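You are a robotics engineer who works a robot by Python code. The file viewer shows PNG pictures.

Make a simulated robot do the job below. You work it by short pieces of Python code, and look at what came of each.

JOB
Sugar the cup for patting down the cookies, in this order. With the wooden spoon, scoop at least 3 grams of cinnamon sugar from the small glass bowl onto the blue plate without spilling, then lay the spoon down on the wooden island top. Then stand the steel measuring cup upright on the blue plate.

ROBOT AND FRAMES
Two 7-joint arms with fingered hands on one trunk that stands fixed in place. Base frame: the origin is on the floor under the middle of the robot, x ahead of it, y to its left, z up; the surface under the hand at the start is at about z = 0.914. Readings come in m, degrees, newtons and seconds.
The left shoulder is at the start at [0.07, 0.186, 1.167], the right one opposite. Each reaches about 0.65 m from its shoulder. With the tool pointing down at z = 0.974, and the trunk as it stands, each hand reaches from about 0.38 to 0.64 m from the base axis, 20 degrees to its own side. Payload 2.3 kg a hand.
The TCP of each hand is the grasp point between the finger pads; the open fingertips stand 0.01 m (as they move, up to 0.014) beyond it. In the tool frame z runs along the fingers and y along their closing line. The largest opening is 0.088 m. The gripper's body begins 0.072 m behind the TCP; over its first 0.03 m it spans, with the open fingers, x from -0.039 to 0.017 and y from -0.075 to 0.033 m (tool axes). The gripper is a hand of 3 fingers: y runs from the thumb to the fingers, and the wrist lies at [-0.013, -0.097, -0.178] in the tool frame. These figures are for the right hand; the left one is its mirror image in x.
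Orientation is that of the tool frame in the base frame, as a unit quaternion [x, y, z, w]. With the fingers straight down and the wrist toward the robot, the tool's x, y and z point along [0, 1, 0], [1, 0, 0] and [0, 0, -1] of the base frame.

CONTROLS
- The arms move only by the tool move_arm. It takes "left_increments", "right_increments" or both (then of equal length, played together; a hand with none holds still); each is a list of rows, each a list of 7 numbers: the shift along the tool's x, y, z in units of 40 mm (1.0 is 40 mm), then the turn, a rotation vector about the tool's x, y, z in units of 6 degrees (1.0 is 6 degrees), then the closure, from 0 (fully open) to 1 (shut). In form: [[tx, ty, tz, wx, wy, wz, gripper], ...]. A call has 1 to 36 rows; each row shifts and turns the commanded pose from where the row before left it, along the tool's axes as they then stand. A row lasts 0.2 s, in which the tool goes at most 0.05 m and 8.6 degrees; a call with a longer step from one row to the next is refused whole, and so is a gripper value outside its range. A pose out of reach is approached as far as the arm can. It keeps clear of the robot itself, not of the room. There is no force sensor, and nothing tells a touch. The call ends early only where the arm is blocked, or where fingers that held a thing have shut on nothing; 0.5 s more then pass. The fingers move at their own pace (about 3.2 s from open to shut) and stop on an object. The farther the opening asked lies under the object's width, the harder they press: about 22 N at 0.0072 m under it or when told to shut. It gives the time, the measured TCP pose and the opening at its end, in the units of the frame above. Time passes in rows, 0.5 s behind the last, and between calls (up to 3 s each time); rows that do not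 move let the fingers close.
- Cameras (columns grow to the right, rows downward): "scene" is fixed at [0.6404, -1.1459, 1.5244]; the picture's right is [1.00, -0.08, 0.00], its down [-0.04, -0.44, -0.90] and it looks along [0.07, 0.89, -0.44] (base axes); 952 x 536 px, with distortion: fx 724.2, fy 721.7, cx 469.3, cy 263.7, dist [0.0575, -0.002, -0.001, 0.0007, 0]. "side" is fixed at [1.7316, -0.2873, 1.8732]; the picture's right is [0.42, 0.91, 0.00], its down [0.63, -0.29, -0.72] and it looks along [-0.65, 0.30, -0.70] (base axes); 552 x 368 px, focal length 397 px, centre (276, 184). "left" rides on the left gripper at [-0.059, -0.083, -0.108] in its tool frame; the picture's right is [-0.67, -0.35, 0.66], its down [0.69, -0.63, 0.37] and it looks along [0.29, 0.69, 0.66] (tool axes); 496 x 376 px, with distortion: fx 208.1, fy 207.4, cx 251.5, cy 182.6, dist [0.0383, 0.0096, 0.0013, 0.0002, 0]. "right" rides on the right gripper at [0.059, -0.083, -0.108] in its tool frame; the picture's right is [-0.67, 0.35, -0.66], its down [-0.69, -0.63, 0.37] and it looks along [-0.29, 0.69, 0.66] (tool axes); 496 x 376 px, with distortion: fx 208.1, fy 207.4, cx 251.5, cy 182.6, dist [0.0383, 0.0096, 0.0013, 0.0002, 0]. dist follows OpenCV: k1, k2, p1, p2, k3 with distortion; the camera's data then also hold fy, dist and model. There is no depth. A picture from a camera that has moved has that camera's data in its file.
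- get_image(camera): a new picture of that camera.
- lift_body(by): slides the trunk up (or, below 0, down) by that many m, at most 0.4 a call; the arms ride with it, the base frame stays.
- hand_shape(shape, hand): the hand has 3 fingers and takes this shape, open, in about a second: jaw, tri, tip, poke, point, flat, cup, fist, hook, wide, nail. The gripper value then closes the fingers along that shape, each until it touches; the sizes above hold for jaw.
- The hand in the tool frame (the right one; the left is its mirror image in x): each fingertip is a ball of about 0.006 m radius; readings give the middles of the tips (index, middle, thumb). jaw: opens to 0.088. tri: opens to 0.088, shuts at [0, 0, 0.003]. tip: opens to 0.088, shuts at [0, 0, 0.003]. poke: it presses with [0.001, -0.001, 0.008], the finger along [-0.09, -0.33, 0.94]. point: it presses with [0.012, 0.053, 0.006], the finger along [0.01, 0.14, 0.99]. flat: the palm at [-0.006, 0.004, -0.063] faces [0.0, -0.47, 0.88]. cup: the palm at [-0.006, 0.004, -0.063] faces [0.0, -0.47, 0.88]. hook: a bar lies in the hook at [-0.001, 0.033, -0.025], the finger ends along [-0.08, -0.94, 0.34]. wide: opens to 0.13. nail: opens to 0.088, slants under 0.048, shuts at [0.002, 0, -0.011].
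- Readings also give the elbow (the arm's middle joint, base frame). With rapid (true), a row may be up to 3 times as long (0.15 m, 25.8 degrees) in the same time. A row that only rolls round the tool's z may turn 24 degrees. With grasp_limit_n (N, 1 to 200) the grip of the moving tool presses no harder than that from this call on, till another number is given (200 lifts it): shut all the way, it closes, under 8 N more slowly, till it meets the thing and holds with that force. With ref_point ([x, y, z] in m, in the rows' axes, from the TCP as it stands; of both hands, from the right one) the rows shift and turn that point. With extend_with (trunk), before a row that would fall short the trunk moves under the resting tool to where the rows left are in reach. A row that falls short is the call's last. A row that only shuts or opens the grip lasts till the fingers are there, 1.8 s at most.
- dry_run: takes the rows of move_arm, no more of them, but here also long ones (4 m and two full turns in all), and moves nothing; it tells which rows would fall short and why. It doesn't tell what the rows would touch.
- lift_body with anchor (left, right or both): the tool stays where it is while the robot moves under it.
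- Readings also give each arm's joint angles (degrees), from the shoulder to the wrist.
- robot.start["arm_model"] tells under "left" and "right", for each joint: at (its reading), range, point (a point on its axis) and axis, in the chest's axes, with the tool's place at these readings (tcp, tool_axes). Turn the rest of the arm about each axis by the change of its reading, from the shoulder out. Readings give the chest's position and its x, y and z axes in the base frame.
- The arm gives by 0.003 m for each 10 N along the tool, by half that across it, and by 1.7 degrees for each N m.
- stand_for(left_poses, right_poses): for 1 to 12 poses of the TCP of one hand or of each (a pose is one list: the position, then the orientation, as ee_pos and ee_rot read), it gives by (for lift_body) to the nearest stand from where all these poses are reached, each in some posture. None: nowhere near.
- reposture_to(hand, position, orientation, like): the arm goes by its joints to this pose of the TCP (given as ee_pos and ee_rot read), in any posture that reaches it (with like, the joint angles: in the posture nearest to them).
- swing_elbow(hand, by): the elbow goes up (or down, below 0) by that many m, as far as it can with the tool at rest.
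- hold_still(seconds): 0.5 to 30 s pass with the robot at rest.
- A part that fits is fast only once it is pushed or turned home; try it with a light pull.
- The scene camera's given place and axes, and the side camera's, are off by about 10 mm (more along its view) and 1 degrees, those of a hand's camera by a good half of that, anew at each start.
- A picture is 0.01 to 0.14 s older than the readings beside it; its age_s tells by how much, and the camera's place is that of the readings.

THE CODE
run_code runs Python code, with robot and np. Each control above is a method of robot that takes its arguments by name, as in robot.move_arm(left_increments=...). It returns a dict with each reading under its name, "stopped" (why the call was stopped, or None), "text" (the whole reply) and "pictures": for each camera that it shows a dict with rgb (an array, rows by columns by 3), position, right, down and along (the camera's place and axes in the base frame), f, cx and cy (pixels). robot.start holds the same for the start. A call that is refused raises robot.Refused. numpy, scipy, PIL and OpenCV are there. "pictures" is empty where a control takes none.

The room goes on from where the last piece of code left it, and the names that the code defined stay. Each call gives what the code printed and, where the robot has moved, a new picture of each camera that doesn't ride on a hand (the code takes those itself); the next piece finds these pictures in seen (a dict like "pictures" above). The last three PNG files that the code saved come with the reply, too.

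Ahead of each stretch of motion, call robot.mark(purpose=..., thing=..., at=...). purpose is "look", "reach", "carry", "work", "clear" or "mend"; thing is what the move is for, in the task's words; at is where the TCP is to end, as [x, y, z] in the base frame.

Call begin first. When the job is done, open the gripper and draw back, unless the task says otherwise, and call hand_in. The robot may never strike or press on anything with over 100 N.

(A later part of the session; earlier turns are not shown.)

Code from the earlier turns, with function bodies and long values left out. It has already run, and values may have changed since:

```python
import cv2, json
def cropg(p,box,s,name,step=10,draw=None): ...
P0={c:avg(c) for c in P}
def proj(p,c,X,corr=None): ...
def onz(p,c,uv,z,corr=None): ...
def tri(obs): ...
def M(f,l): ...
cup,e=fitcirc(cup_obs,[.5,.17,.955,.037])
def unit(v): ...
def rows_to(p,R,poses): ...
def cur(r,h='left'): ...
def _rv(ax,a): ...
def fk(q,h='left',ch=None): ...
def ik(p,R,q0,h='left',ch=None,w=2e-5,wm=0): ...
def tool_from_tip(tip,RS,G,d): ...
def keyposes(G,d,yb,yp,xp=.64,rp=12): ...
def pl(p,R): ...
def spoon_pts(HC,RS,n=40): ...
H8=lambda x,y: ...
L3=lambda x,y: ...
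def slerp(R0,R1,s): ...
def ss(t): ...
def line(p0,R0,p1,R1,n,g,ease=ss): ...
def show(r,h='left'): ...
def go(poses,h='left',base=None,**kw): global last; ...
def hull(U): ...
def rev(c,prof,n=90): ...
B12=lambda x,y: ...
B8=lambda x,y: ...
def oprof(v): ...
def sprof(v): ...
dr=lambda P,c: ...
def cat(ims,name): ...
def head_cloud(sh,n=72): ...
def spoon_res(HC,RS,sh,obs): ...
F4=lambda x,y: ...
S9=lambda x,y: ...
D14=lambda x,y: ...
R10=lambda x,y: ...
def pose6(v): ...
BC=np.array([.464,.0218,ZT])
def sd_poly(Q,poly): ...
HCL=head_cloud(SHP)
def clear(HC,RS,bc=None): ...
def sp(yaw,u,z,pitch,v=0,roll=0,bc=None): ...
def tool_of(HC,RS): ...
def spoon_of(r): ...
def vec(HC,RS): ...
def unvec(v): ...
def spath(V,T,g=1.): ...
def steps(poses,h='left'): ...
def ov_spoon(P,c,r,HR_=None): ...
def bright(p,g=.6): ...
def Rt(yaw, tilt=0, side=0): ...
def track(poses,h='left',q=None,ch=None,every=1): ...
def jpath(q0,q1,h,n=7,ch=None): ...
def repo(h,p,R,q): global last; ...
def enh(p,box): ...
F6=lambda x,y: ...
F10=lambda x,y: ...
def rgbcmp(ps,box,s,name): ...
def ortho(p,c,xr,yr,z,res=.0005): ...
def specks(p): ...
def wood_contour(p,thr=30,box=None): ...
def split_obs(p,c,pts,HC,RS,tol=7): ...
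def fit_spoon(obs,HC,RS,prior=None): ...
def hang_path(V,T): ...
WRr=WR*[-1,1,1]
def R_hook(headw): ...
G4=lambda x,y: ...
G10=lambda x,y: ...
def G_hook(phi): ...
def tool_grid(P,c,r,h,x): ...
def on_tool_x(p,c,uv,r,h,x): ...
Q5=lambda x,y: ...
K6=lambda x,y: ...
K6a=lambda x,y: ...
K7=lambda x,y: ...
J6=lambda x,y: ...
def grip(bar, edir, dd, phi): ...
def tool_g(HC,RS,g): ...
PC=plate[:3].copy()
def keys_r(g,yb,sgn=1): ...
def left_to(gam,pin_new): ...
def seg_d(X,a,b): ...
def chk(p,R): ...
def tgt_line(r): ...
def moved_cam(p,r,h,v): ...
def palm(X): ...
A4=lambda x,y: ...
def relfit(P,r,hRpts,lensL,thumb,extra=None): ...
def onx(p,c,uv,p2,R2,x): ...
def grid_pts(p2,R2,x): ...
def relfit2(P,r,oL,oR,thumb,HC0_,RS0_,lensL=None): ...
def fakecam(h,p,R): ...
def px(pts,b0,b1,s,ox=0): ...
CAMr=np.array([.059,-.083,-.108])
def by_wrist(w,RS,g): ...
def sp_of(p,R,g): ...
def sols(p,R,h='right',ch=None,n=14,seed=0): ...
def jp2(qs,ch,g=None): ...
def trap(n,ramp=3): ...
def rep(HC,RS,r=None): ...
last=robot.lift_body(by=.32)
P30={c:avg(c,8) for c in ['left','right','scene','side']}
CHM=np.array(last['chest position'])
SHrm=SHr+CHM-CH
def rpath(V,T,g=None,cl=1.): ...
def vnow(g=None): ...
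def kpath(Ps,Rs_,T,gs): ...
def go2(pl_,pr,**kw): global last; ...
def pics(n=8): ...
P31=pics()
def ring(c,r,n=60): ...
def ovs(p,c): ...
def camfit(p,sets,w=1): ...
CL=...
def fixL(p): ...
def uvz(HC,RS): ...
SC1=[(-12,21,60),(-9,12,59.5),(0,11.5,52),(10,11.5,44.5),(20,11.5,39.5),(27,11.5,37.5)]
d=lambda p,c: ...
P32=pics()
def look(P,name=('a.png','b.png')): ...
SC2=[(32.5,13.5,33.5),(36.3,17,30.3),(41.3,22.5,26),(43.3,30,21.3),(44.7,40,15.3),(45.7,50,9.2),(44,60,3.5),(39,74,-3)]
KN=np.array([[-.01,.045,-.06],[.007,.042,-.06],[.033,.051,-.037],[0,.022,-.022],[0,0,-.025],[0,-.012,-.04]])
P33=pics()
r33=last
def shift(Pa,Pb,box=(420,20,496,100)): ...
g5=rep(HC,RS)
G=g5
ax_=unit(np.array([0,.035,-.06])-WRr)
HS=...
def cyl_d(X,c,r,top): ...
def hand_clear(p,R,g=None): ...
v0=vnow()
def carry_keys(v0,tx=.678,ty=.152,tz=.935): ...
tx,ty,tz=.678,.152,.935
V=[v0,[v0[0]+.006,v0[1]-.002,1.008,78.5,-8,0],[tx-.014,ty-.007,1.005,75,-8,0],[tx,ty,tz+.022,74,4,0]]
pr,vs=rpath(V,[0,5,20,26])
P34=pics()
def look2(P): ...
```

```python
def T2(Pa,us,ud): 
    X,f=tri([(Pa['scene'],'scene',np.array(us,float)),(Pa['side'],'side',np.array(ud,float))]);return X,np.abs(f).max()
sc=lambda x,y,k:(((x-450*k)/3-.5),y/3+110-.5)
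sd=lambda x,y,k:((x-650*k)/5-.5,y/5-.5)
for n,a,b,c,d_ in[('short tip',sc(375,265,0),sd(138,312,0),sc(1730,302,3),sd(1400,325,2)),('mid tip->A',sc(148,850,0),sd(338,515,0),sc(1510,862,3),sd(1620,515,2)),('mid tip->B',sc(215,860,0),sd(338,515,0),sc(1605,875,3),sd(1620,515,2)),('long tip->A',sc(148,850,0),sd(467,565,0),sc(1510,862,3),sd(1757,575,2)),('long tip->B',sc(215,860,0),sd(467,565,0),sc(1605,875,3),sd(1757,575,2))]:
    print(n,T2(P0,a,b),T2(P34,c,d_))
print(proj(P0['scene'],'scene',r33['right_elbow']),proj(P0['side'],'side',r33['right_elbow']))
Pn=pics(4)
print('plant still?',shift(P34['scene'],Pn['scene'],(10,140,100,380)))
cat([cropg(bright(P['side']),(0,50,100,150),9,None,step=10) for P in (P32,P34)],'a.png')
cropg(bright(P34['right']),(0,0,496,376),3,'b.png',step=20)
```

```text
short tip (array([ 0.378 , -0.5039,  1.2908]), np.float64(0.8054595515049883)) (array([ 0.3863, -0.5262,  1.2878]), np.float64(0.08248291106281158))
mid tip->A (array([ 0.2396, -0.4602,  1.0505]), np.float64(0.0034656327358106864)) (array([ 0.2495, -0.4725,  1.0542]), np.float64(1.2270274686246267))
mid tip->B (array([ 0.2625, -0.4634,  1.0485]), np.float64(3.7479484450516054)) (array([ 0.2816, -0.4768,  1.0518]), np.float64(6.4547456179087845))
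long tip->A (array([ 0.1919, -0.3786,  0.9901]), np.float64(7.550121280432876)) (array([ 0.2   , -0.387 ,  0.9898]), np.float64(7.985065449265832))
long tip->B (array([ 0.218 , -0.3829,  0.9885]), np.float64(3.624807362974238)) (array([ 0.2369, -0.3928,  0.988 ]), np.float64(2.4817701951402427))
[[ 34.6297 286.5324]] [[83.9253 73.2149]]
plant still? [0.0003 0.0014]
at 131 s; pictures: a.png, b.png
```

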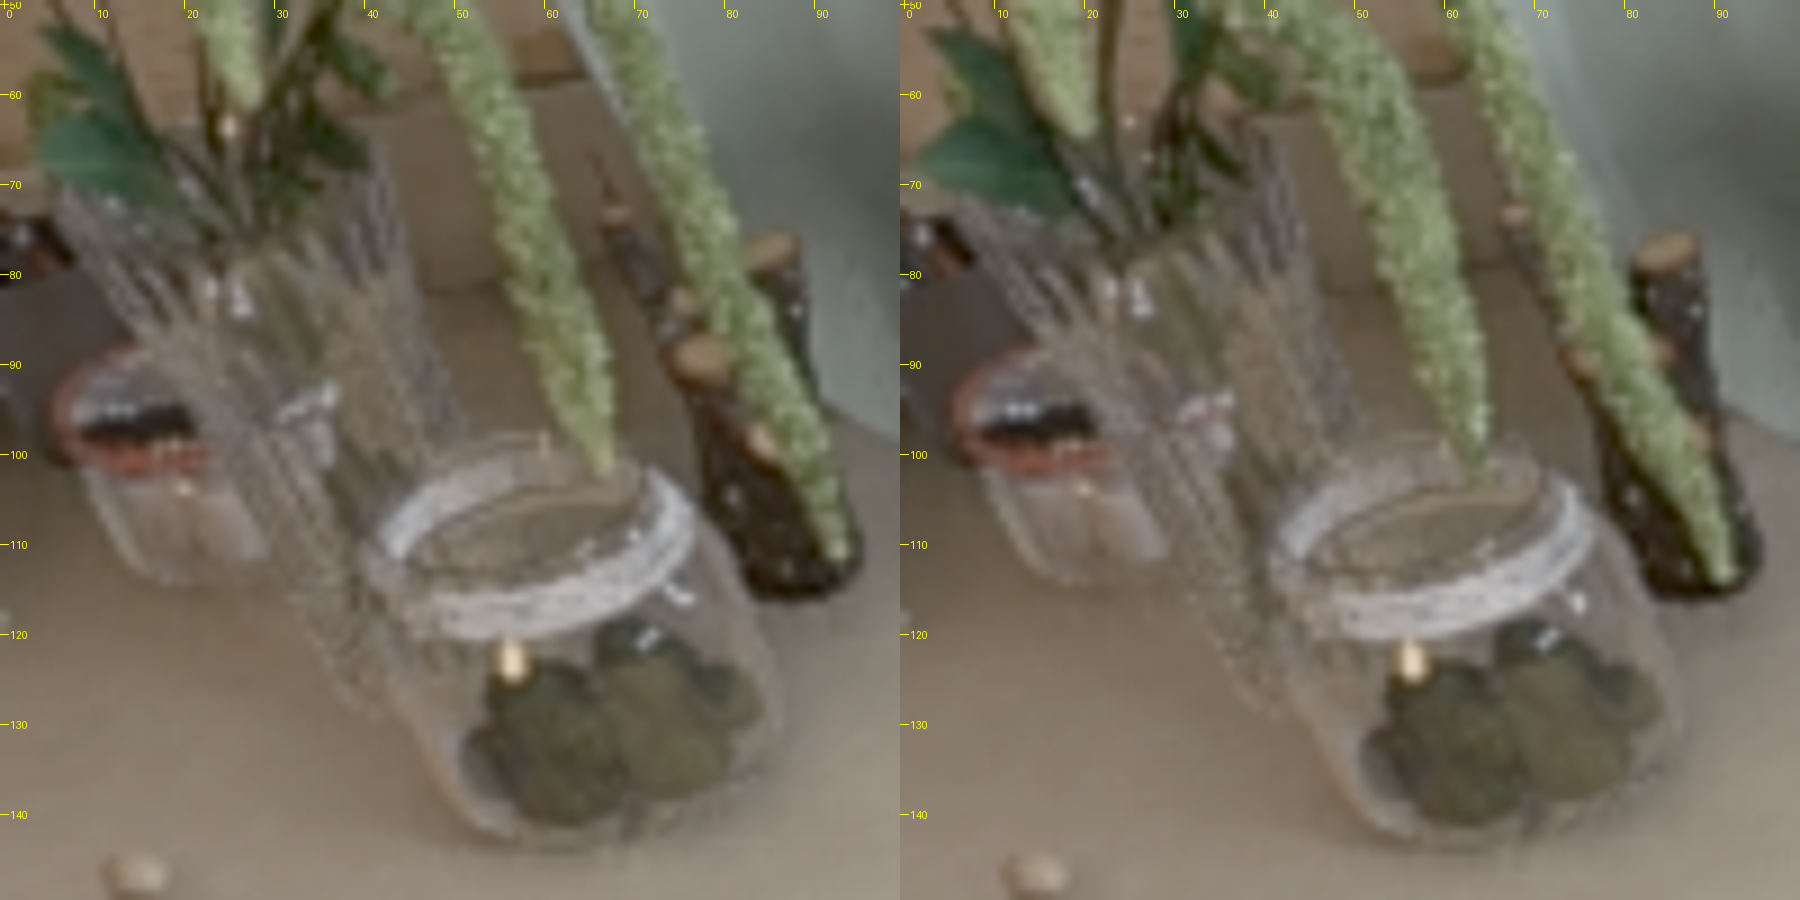

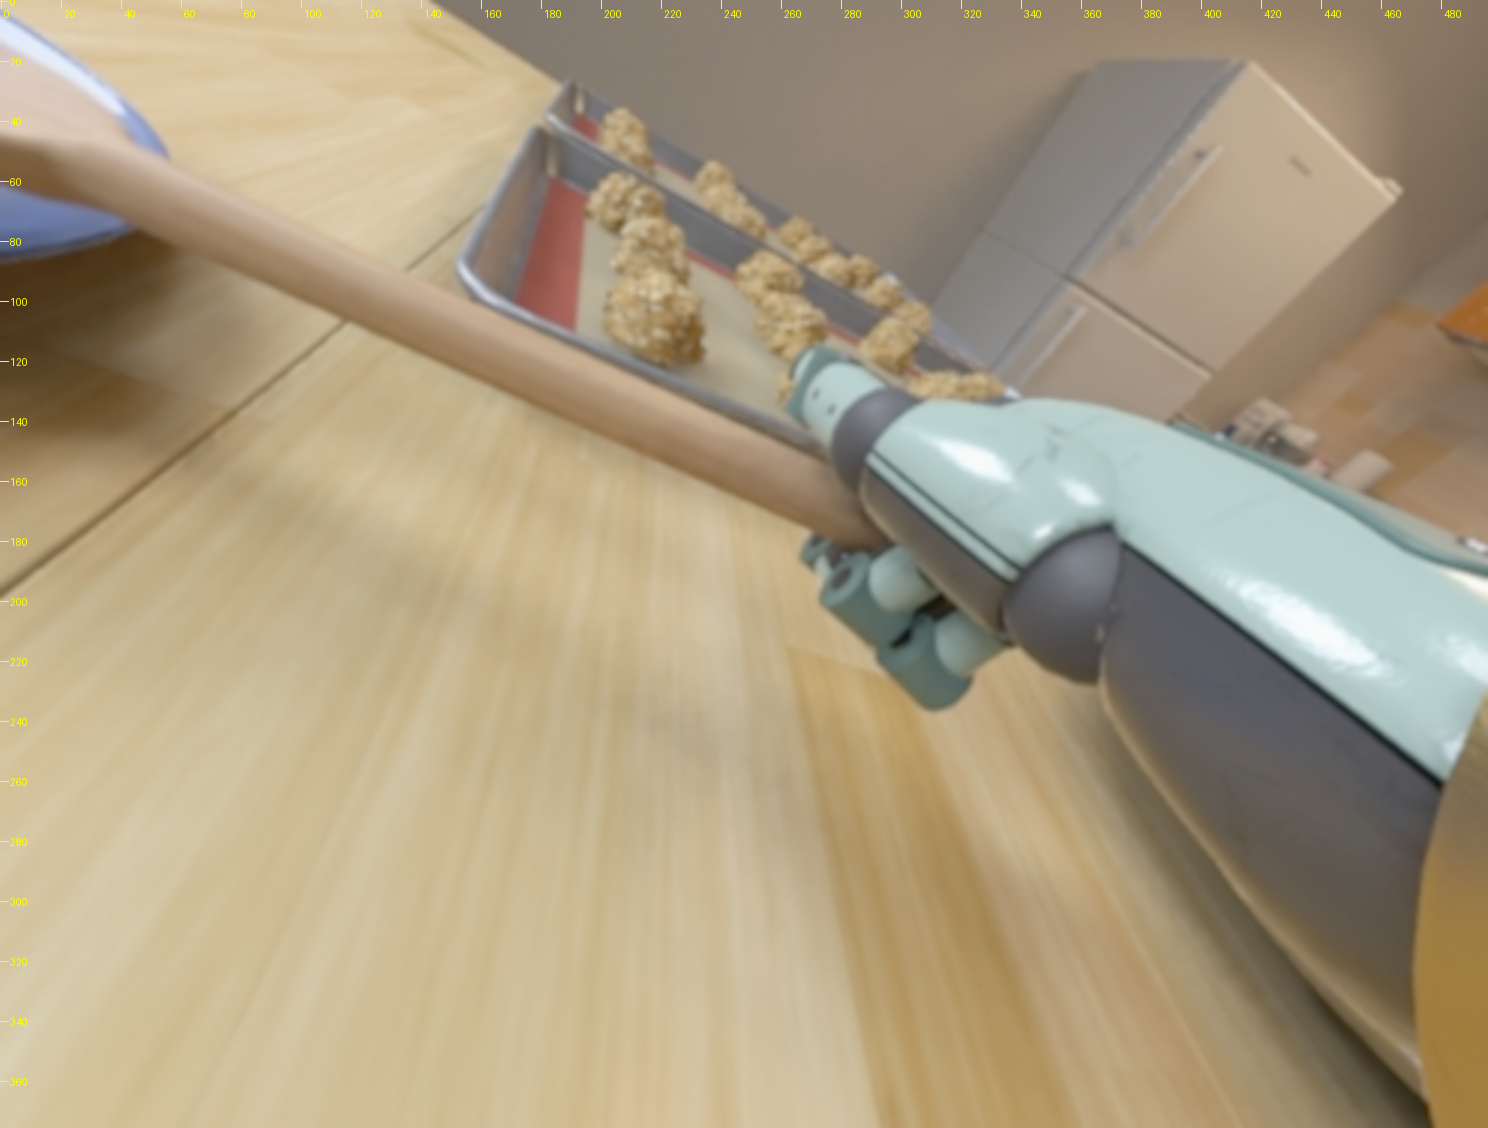

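```python
sh=shift(P31['left'],P34['left'],(140,60,215,122));print(sh)
H,S=sp_of(*cur(last,'right'),G)
tl=px([(224,205),(262,240),(330,259),(420,264),(510,260),(570,246),(430,141),(500,143),(560,160),(240,172)],200,30,7)-sh
el=px([(680,182),(780,181),(890,181),(680,246),(780,248),(890,250)],200,30,7)-sh
hs=px([(630,540),(643,505),(680,472),(877,490),(865,530),(830,567),(780,595),(650,578)],350,190,9)
es=px([(640,620),(600,668),(700,640),(665,682)],350,190,9)
obs=[('top',CL,'left',tl),('handle',CL,'left',el),('handle',P34['scene'],'scene',es),('head',P34['scene'],'scene',hs),('end',P34['scene'],'scene',px([(378,968)],350,190,9))]
HC,RS=fit_spoon(obs,H,S,prior=lambda a,b:(a-H)/.008)
g6=rep(HC,RS);G=g6
v0=vnow();print(v0)
V=[v0,[tx,ty,tz+.006,73,15,-3],[tx,ty,tz+.001,71,29,-22],[tx,ty,tz+.002,68,46,-50]]
pr,vs=rpath(V,[0,4,10,18])
print(steps(pr,'right'),np.min([hand_clear(p,R) for p,R,_ in pr],0))
robot.mark(purpose='work',thing='cinnamon sugar, from the wooden spoon onto the blue plate',at=[float(x) for x in pr[-1][0]])
go(pr,'right');print(last['right_elbow'])
P35=pics();r35=last
look2(P35)
```

```text
[-0.0389  0.1577]
rms 0.4020247051645521
HC [0.6662 0.1087 0.9516] ypr [73.7156  5.9493  0.9614] hc tool [ 0.1747 -0.012   0.0223] dir [ 0.9139 -0.1172  0.3887] phi -61.99690984804869 wrist [-0.2391  0.1401  0.0745] bar [ 0.      0.0104 -0.052 ]
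[ 0.6785  0.1504  0.9509 73.7156  5.9493  0.9614]
(array([ 2.5,  6.2,  8.2,  8.3,  8. ,  8.5,  9. ,  9.4,  9.8,  9.9, 11. , 12.7, 13.4, 13.2, 12.1,  9.9,  6.7,  2.5]), array([1. , 2.6, 3.2, 3. , 3. , 3.6, 4. , 4.3, 4.3, 4. , 4.3, 4.9, 5.2, 5.1, 4.6, 3.7, 2.5, 0.9])) [29. 94. 26. 23. 11.]
stopped None t 135.6 [0.6554, -0.0207, 1.0706] [0.536, 0.682, 0.155, 0.472] gap 0.0001 [[0.0073, -0.0011, -0.0549], [-0.0083, -0.0026, -0.0565], [0.0328, 0.0444, -0.0367]] [110.1, -8.6, 39.9, 53.5, -154.8, -47.7, 96.7] [0.0063, 0.0011, 1.1072]
err mm [0.2694 0.0482 0.5016] deg [ 0.043  -0.234   0.2834]
[0.2861, -0.1341, 1.1662]
[  0.6796   0.1521   0.9378  67.5765  45.8626 -50.1274]
at 136 s; pictures: scene, side, a.png, b.png, c.png
```

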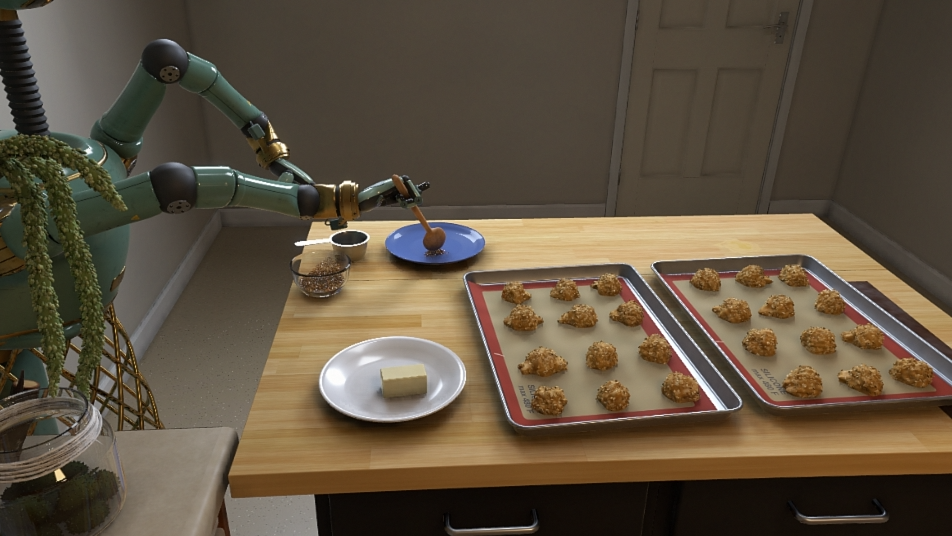

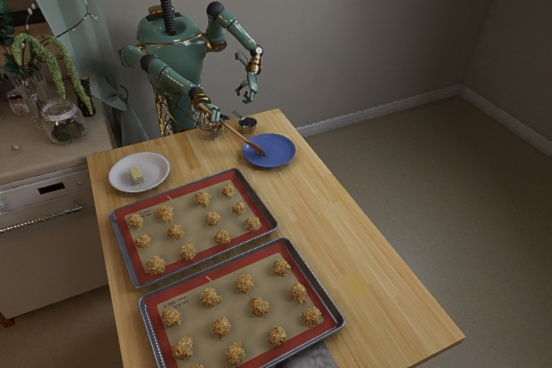

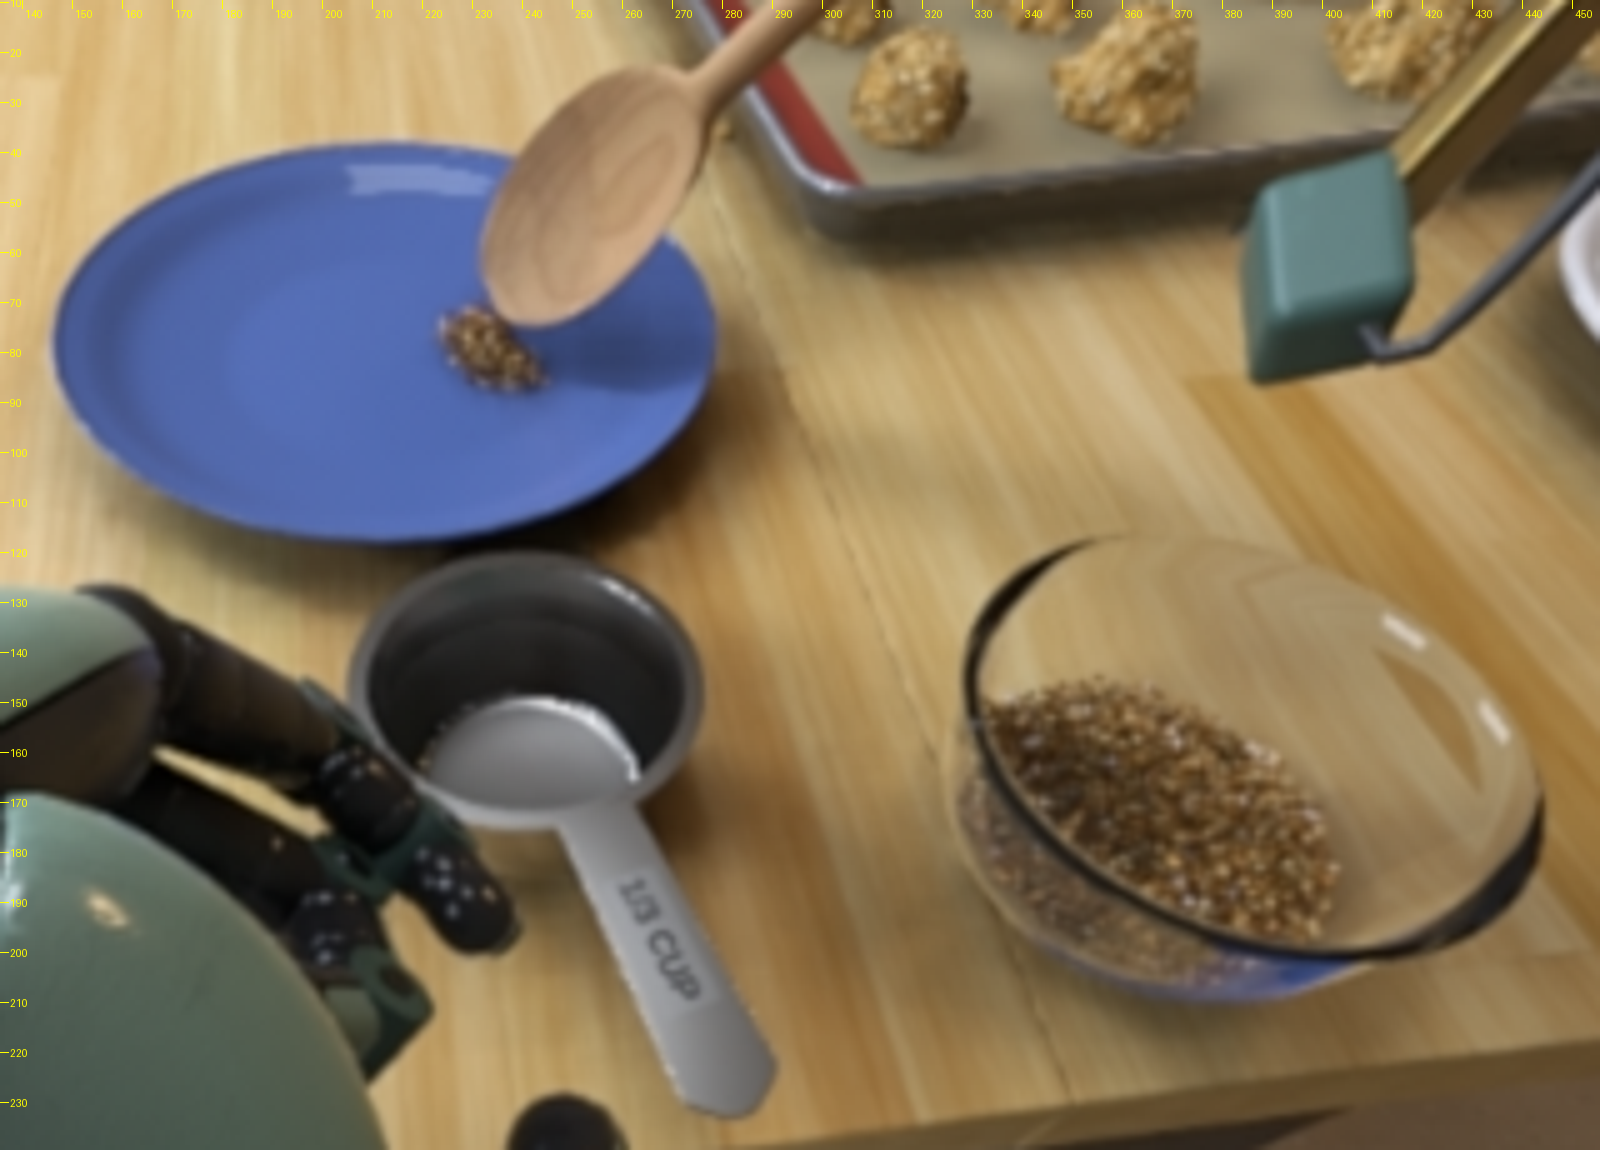

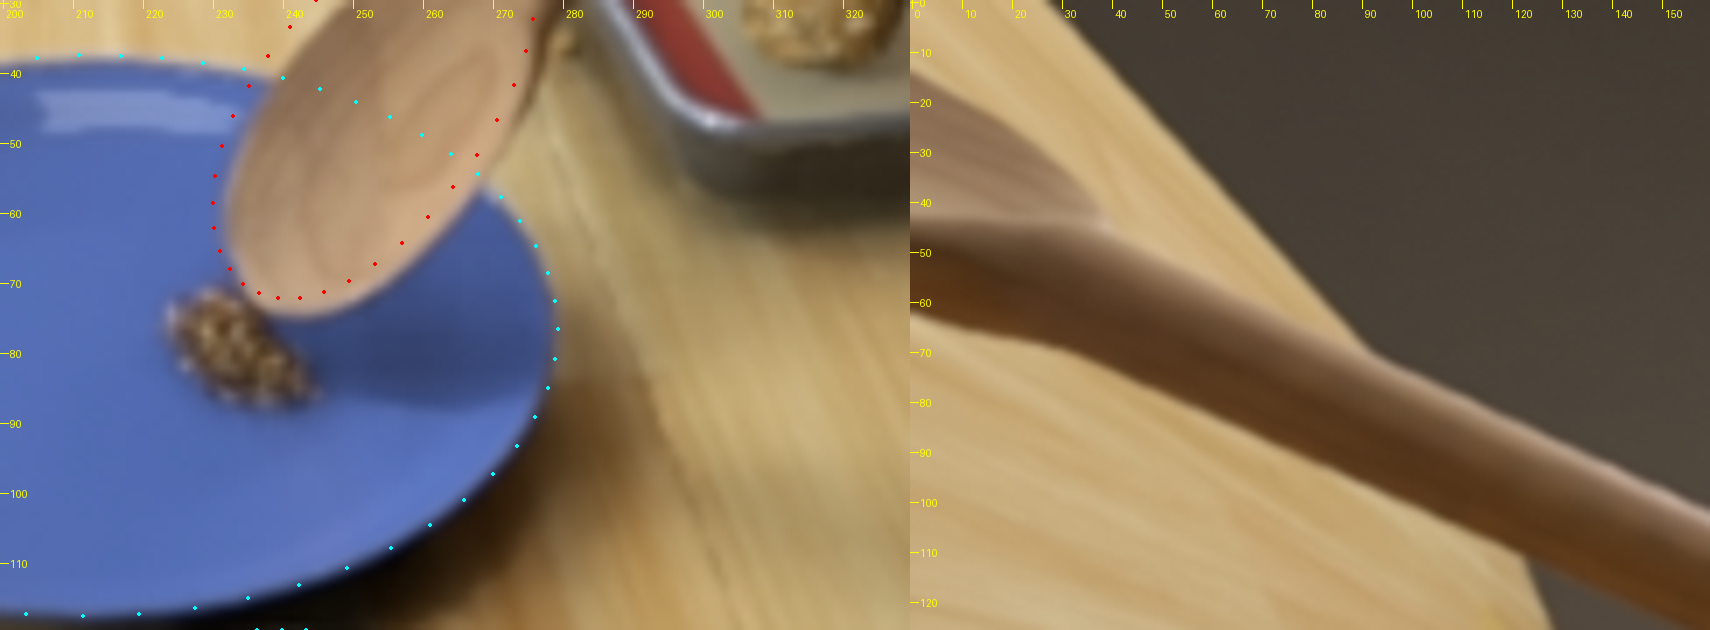

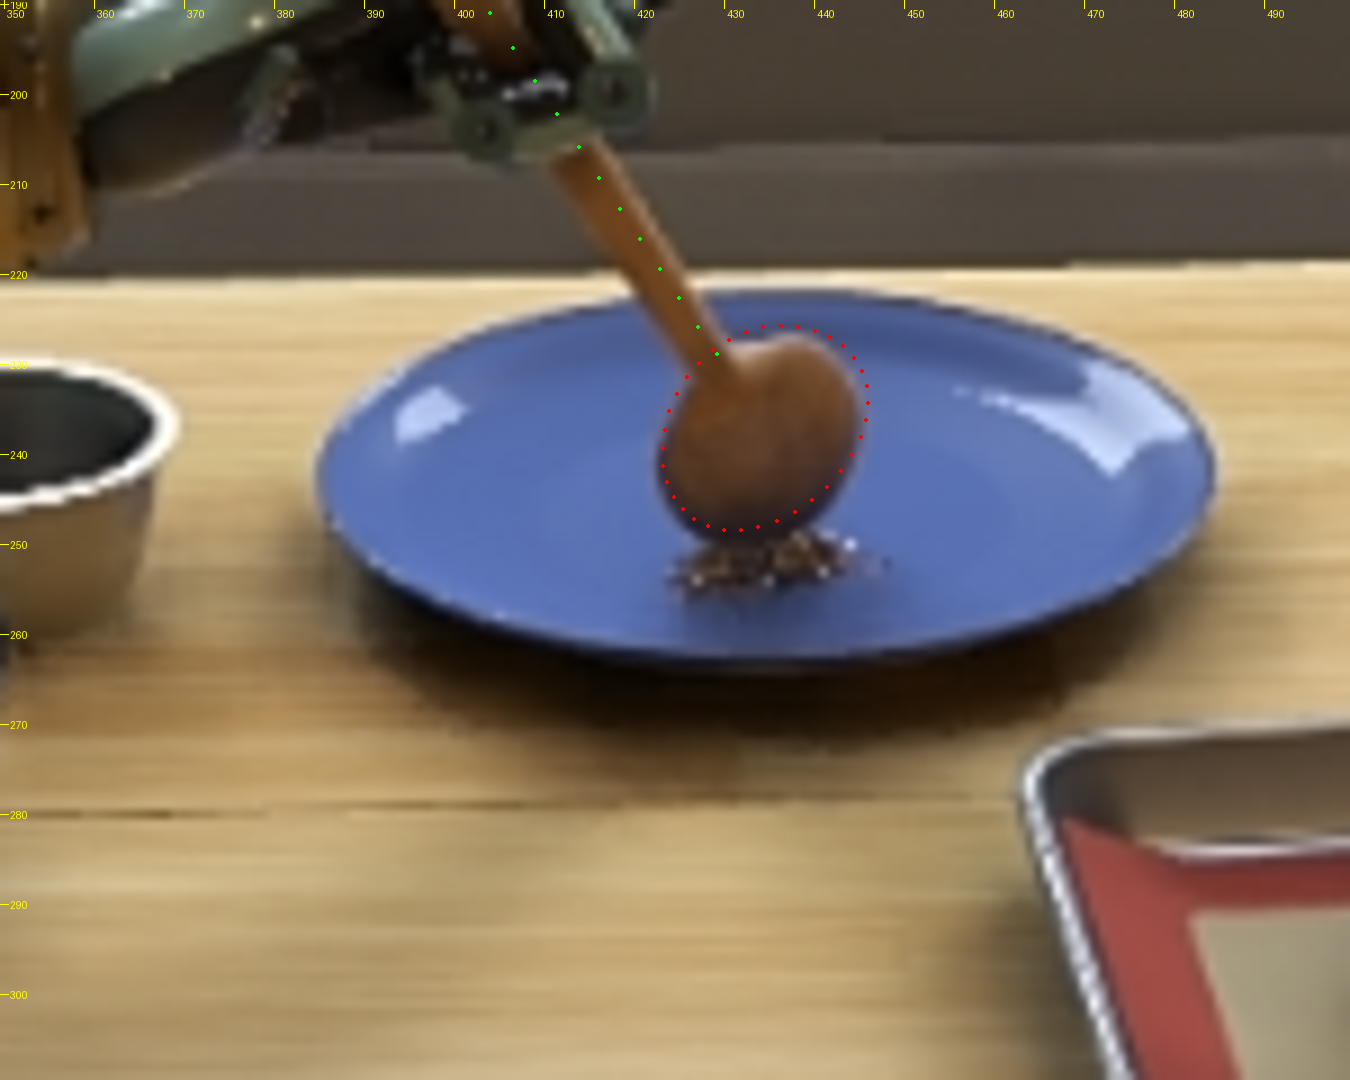

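```python
cs=np.array([(52,39),(60,44),(66,57),(72,72),(78,85),(86,98),(90,108),(91,114)],float);tt=np.linspace(0,7,141);cs=np.c_[np.interp(tt,range(8),cs[:,0]),np.interp(tt,range(8),cs[:,1])]
STEM=[]
for us in[(45,165),(63,190),(72,220),(83,255),(92,300),(90,345),(84,385)]:
    X,f=min((T2(P34,us,u) for u in cs),key=lambda a:a[1]);print(us,X,round(f,2));STEM.append(X)
STEM=np.array(STEM+[[.237,-.39,.985]]);STEM=np.array([np.interp(tt,range(8),STEM[:,k]) for k in range(3)]).T
dst=lambda e:np.linalg.norm(STEM-e,axis=1).min()
print('elbow-stem at P33',dst(np.array(r33['right_elbow'])))
cat([cropg(P35['left'],(212,60,258,98),18,None,step=5),cropg(P35['scene'],(415,232,455,266),20,None,step=5)],'a.png')
cat([cropg(bright(P35['left'],.75),(318,135,412,212),10,None,step=10),cropg(bright(P35['scene'],.75),(288,245,352,300),14,None,step=10)],'b.png')
```

```text
(45, 165) [ 0.2731 -0.415   1.2931] 0.07
(63, 190) [ 0.2784 -0.4041  1.2627] 0.13
(72, 220) [ 0.2787 -0.4024  1.2285] 0.21
(83, 255) [ 0.2803 -0.4017  1.1873] 0.27
(92, 300) [ 0.2765 -0.3989  1.1303] 0.2
(90, 345) [ 0.258  -0.3909  1.0666] 0.19
(84, 385) [ 0.2399 -0.391   1.011 ] 0.19
elbow-stem at P33 0.07445833428481047
at 136 s; pictures: a.png, b.png
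```

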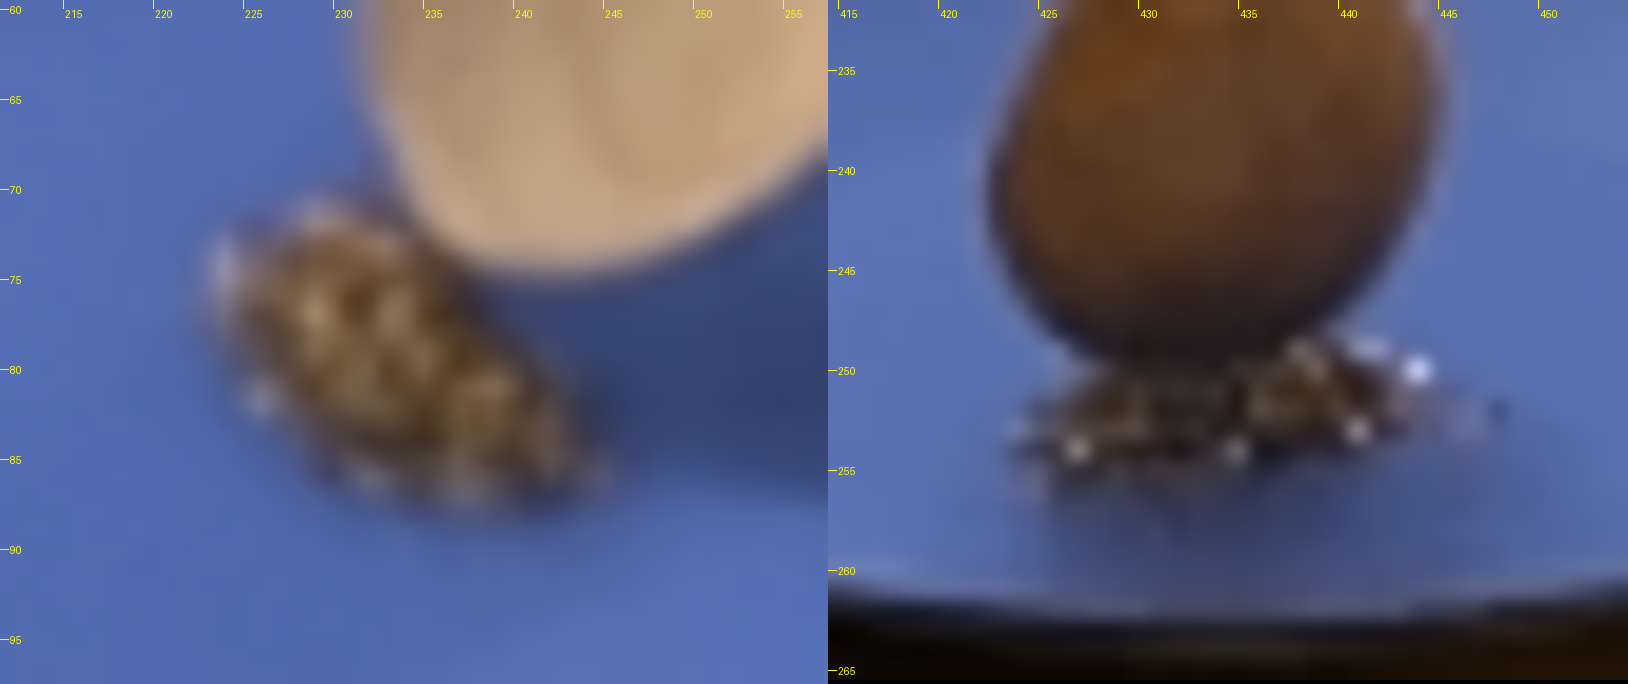

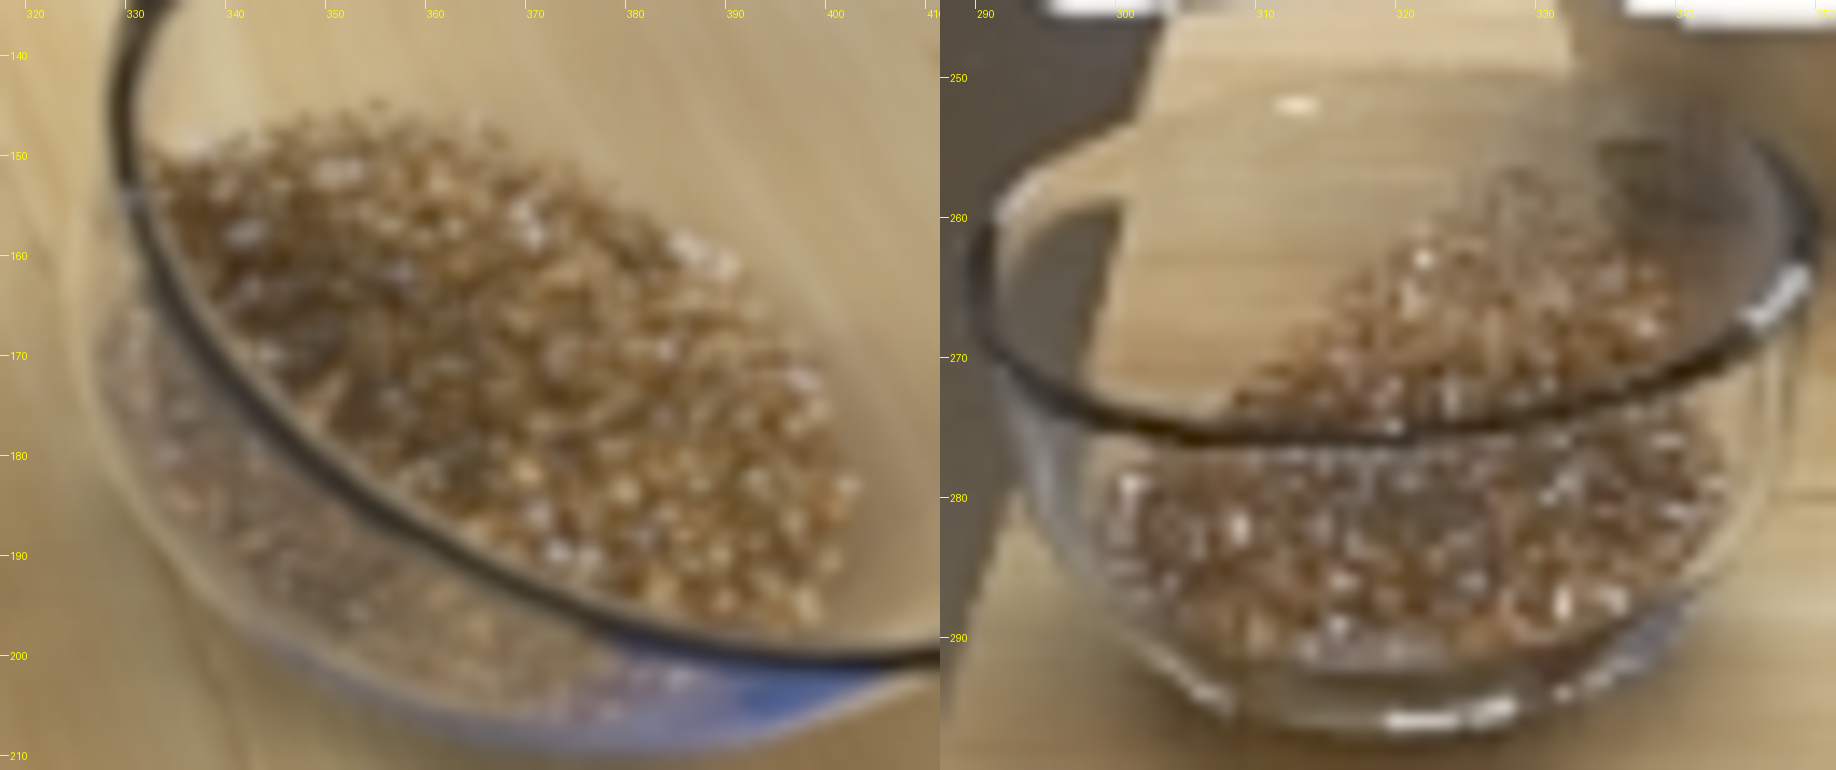

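```python
ol=px([(210,250),(310,208),(385,205),(470,280),(560,370),(605,470),(540,505),(450,512),(350,485),(255,410),(210,320)],212,60,18)
Q=onz(CL,'left',ol,.925);print(Q[:,:2].mean(0),'area',cv2.contourArea((Q[:,:2]*1e3).astype(np.float32)),cv2.minAreaRect((Q[:,:2]*1e3).astype(np.float32)))
def etrack(poses,q=None):
    q=np.array(last['right_joint angles']) if q is None else q;out=[]
    for p,R,_ in poses:
        q,e=ik(p,R,q,'right',ch=CHM,w=1e-4,wm=2e-4);pts=fk(q,'right',CHM)[2]
        out.append((min(dst(pts[3]+(pts[5]-pts[3])*s) for s in(0,.1,.2,.3)),q,e,pts[3]))
    k=min(out,key=lambda a:a[0]);print('nearest stem',round(k[0],3),np.round(k[1]),k[3],'max err',max(a[2] for a in out).round(4),'q4max',max(a[1][3] for a in out).round(),'q5min',min(a[1][4] for a in out).round());return q
for yb in(64,68,72):
    V=[vnow(),[.64,.135,.975,68,47,-42],[.53,.07,.992,yb,51,-14],vec(*sp(yb,-2,66,56)),vec(*sp(yb,-8,38,58.5))]
    a,_=rpath(V,[0,4,10,14,17])
    V=[V[-1]]+[vec(*sp(yb,*k)) for k in SC1+SC2[:-1]+[(40,72,-1)]]
    b,_=rpath(V,np.arange(len(V))*2)
    V=[V[-1],[tx-.014,ty-.007,.99,74,-2,0],[tx,ty,tz+.02,74,5,0]]
    c,_=rpath(V,[0,14,18])
    print(yb,np.min([hand_clear(p,R) for p,R,_ in a],0),np.min([hand_clear(p,R) for p,R,_ in c[4:]],0),min(min(clear(*sp_of(p,R,G))) for p,R,_ in a));etrack(a+b+c)
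    print(robot.dry_run(right_increments=rows_to(*cur(last,'right'),(a+b+c)[1::2]))['text'][:300])
```

```text
[0.6629 0.1506] area 980.4635340608656 ((662.5145263671875, 151.41030883789062), (46.11486053466797, 25.908300399780273), 25.11100959777832)
64 [ 55. 105.  87.  67.  17.] [  6. 105.  23.  24.  20.] 0.016841564523727075
nearest stem 0.115 [ 121.   31.   38.  142. -153.  -83.  165.] [ 0.2538 -0.2903  1.1959] max err 0.0061 q4max 143.0 q5min -153.0
right hand would fall short: row 22, 23 (row 22: joint 4 at its end (1 is at the shoulder); short by 0.008 m and 5.0 degrees; another posture of the arm reaches the last pose; with extend_with the robot looks for a place from which the rows are in reach)
right fingertips at the last pose, as now ben
68 [ 55. 105.  87.  67.  17.] [  6. 106.  23.  24.  20.] 0.016841564523727006
nearest stem 0.093 [ 121.   38.   37.  143. -159.  -80.  158.] [ 0.2409 -0.3166  1.1864] max err 0.0001 q4max 143.0 q5min -159.0
every row is in reach
right fingertips at the last pose, as now bent (base frame): [[0.603, -0.065, 0.974], [0.598, -0.078, 0.971], [0.656, -0.053, 0.98]]
72 [ 55. 105.  87.  67.  17.] [  6. 107.  23.  24.  20.] 0.01684156452372708
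nearest stem 0.082 [ 120.   45.   38.  140. -163.  -72.  150.] [ 0.228  -0.3368  1.1767] max err 0.0001 q4max 140.0 q5min -163.0
every row is in reach
right fingertips at the last pose, as now bent (base frame): [[0.603, -0.064, 0.974], [0.597, -0.078, 0.971], [0.656, -0.052, 0.98]]
at 136 s; pictures: scene, side
```

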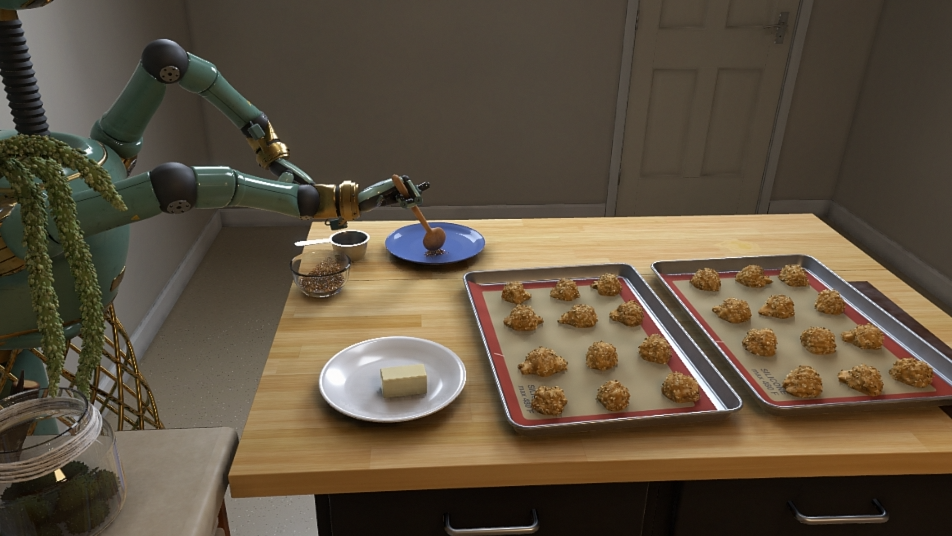

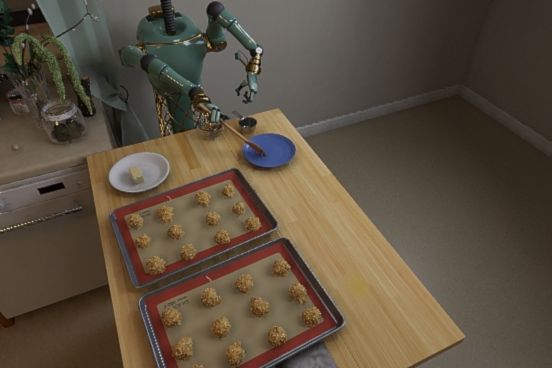

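```python
YB=69
V=[vnow(),[.64,.135,.975,68,47,-42],[.53,.07,.992,YB,51,-14],vec(*sp(YB,-2,66,56)),vec(*sp(YB,-9,38,59))]
pr,vs=rpath(V,[0,3,8,12,15]);print(steps(pr,'right'))
robot.mark(purpose='carry',thing='wooden spoon to the small glass bowl',at=[float(x) for x in pr[-1][0]])
go(pr,'right');print(last['right_elbow'])
P36=pics();r36=last
look(P36)
H,S=sp_of(*cur(last,'right'),G)
cat([cropg(P36['scene'],(235,150,335,280),8,None,step=10,draw=ov_spoon(P36,'scene',last,(H,S))),cropg(P36['side'],(145,50,235,150),10,None,step=10,draw=ov_spoon(P36,'side',last,(H,S)))],'c.png')
```

```text
(array([11.3, 24.3, 23.8, 23.7, 28.9, 31.3, 30.7, 27. , 26.5, 26.8, 20.9,  8.9,  5.6,  9.2,  4.9]), array([1.3, 3. , 3.6, 4.4, 5.7, 6.3, 6.1, 5.1, 4.7, 4.7, 3.7, 1.8, 1.3, 1.2, 0.5]))
stopped None t 140.1 [0.4115, -0.1327, 1.1084] [0.747, 0.576, -0.164, 0.288] gap 0.0001 [[0.0073, -0.0011, -0.0549], [-0.0083, -0.0026, -0.0565], [0.0328, 0.0444, -0.0367]] [150.6, 6.4, 55.2, 104.4, -87.8, -91.9, 78.1] [0.0048, 0.001, 1.1069]
err mm [ 0.5541 -0.0712 -0.3994] deg [-0.0459 -0.1024 -0.315 ]
[0.195, -0.1931, 1.3018]
uvz [-9.4195  0.4384 37.0961] [69.4428 59.1921  0.2275] left cam moved [ 1.8  1.6 -0.4]
at 140 s; pictures: scene, side, a.png, b.png, c.png
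```

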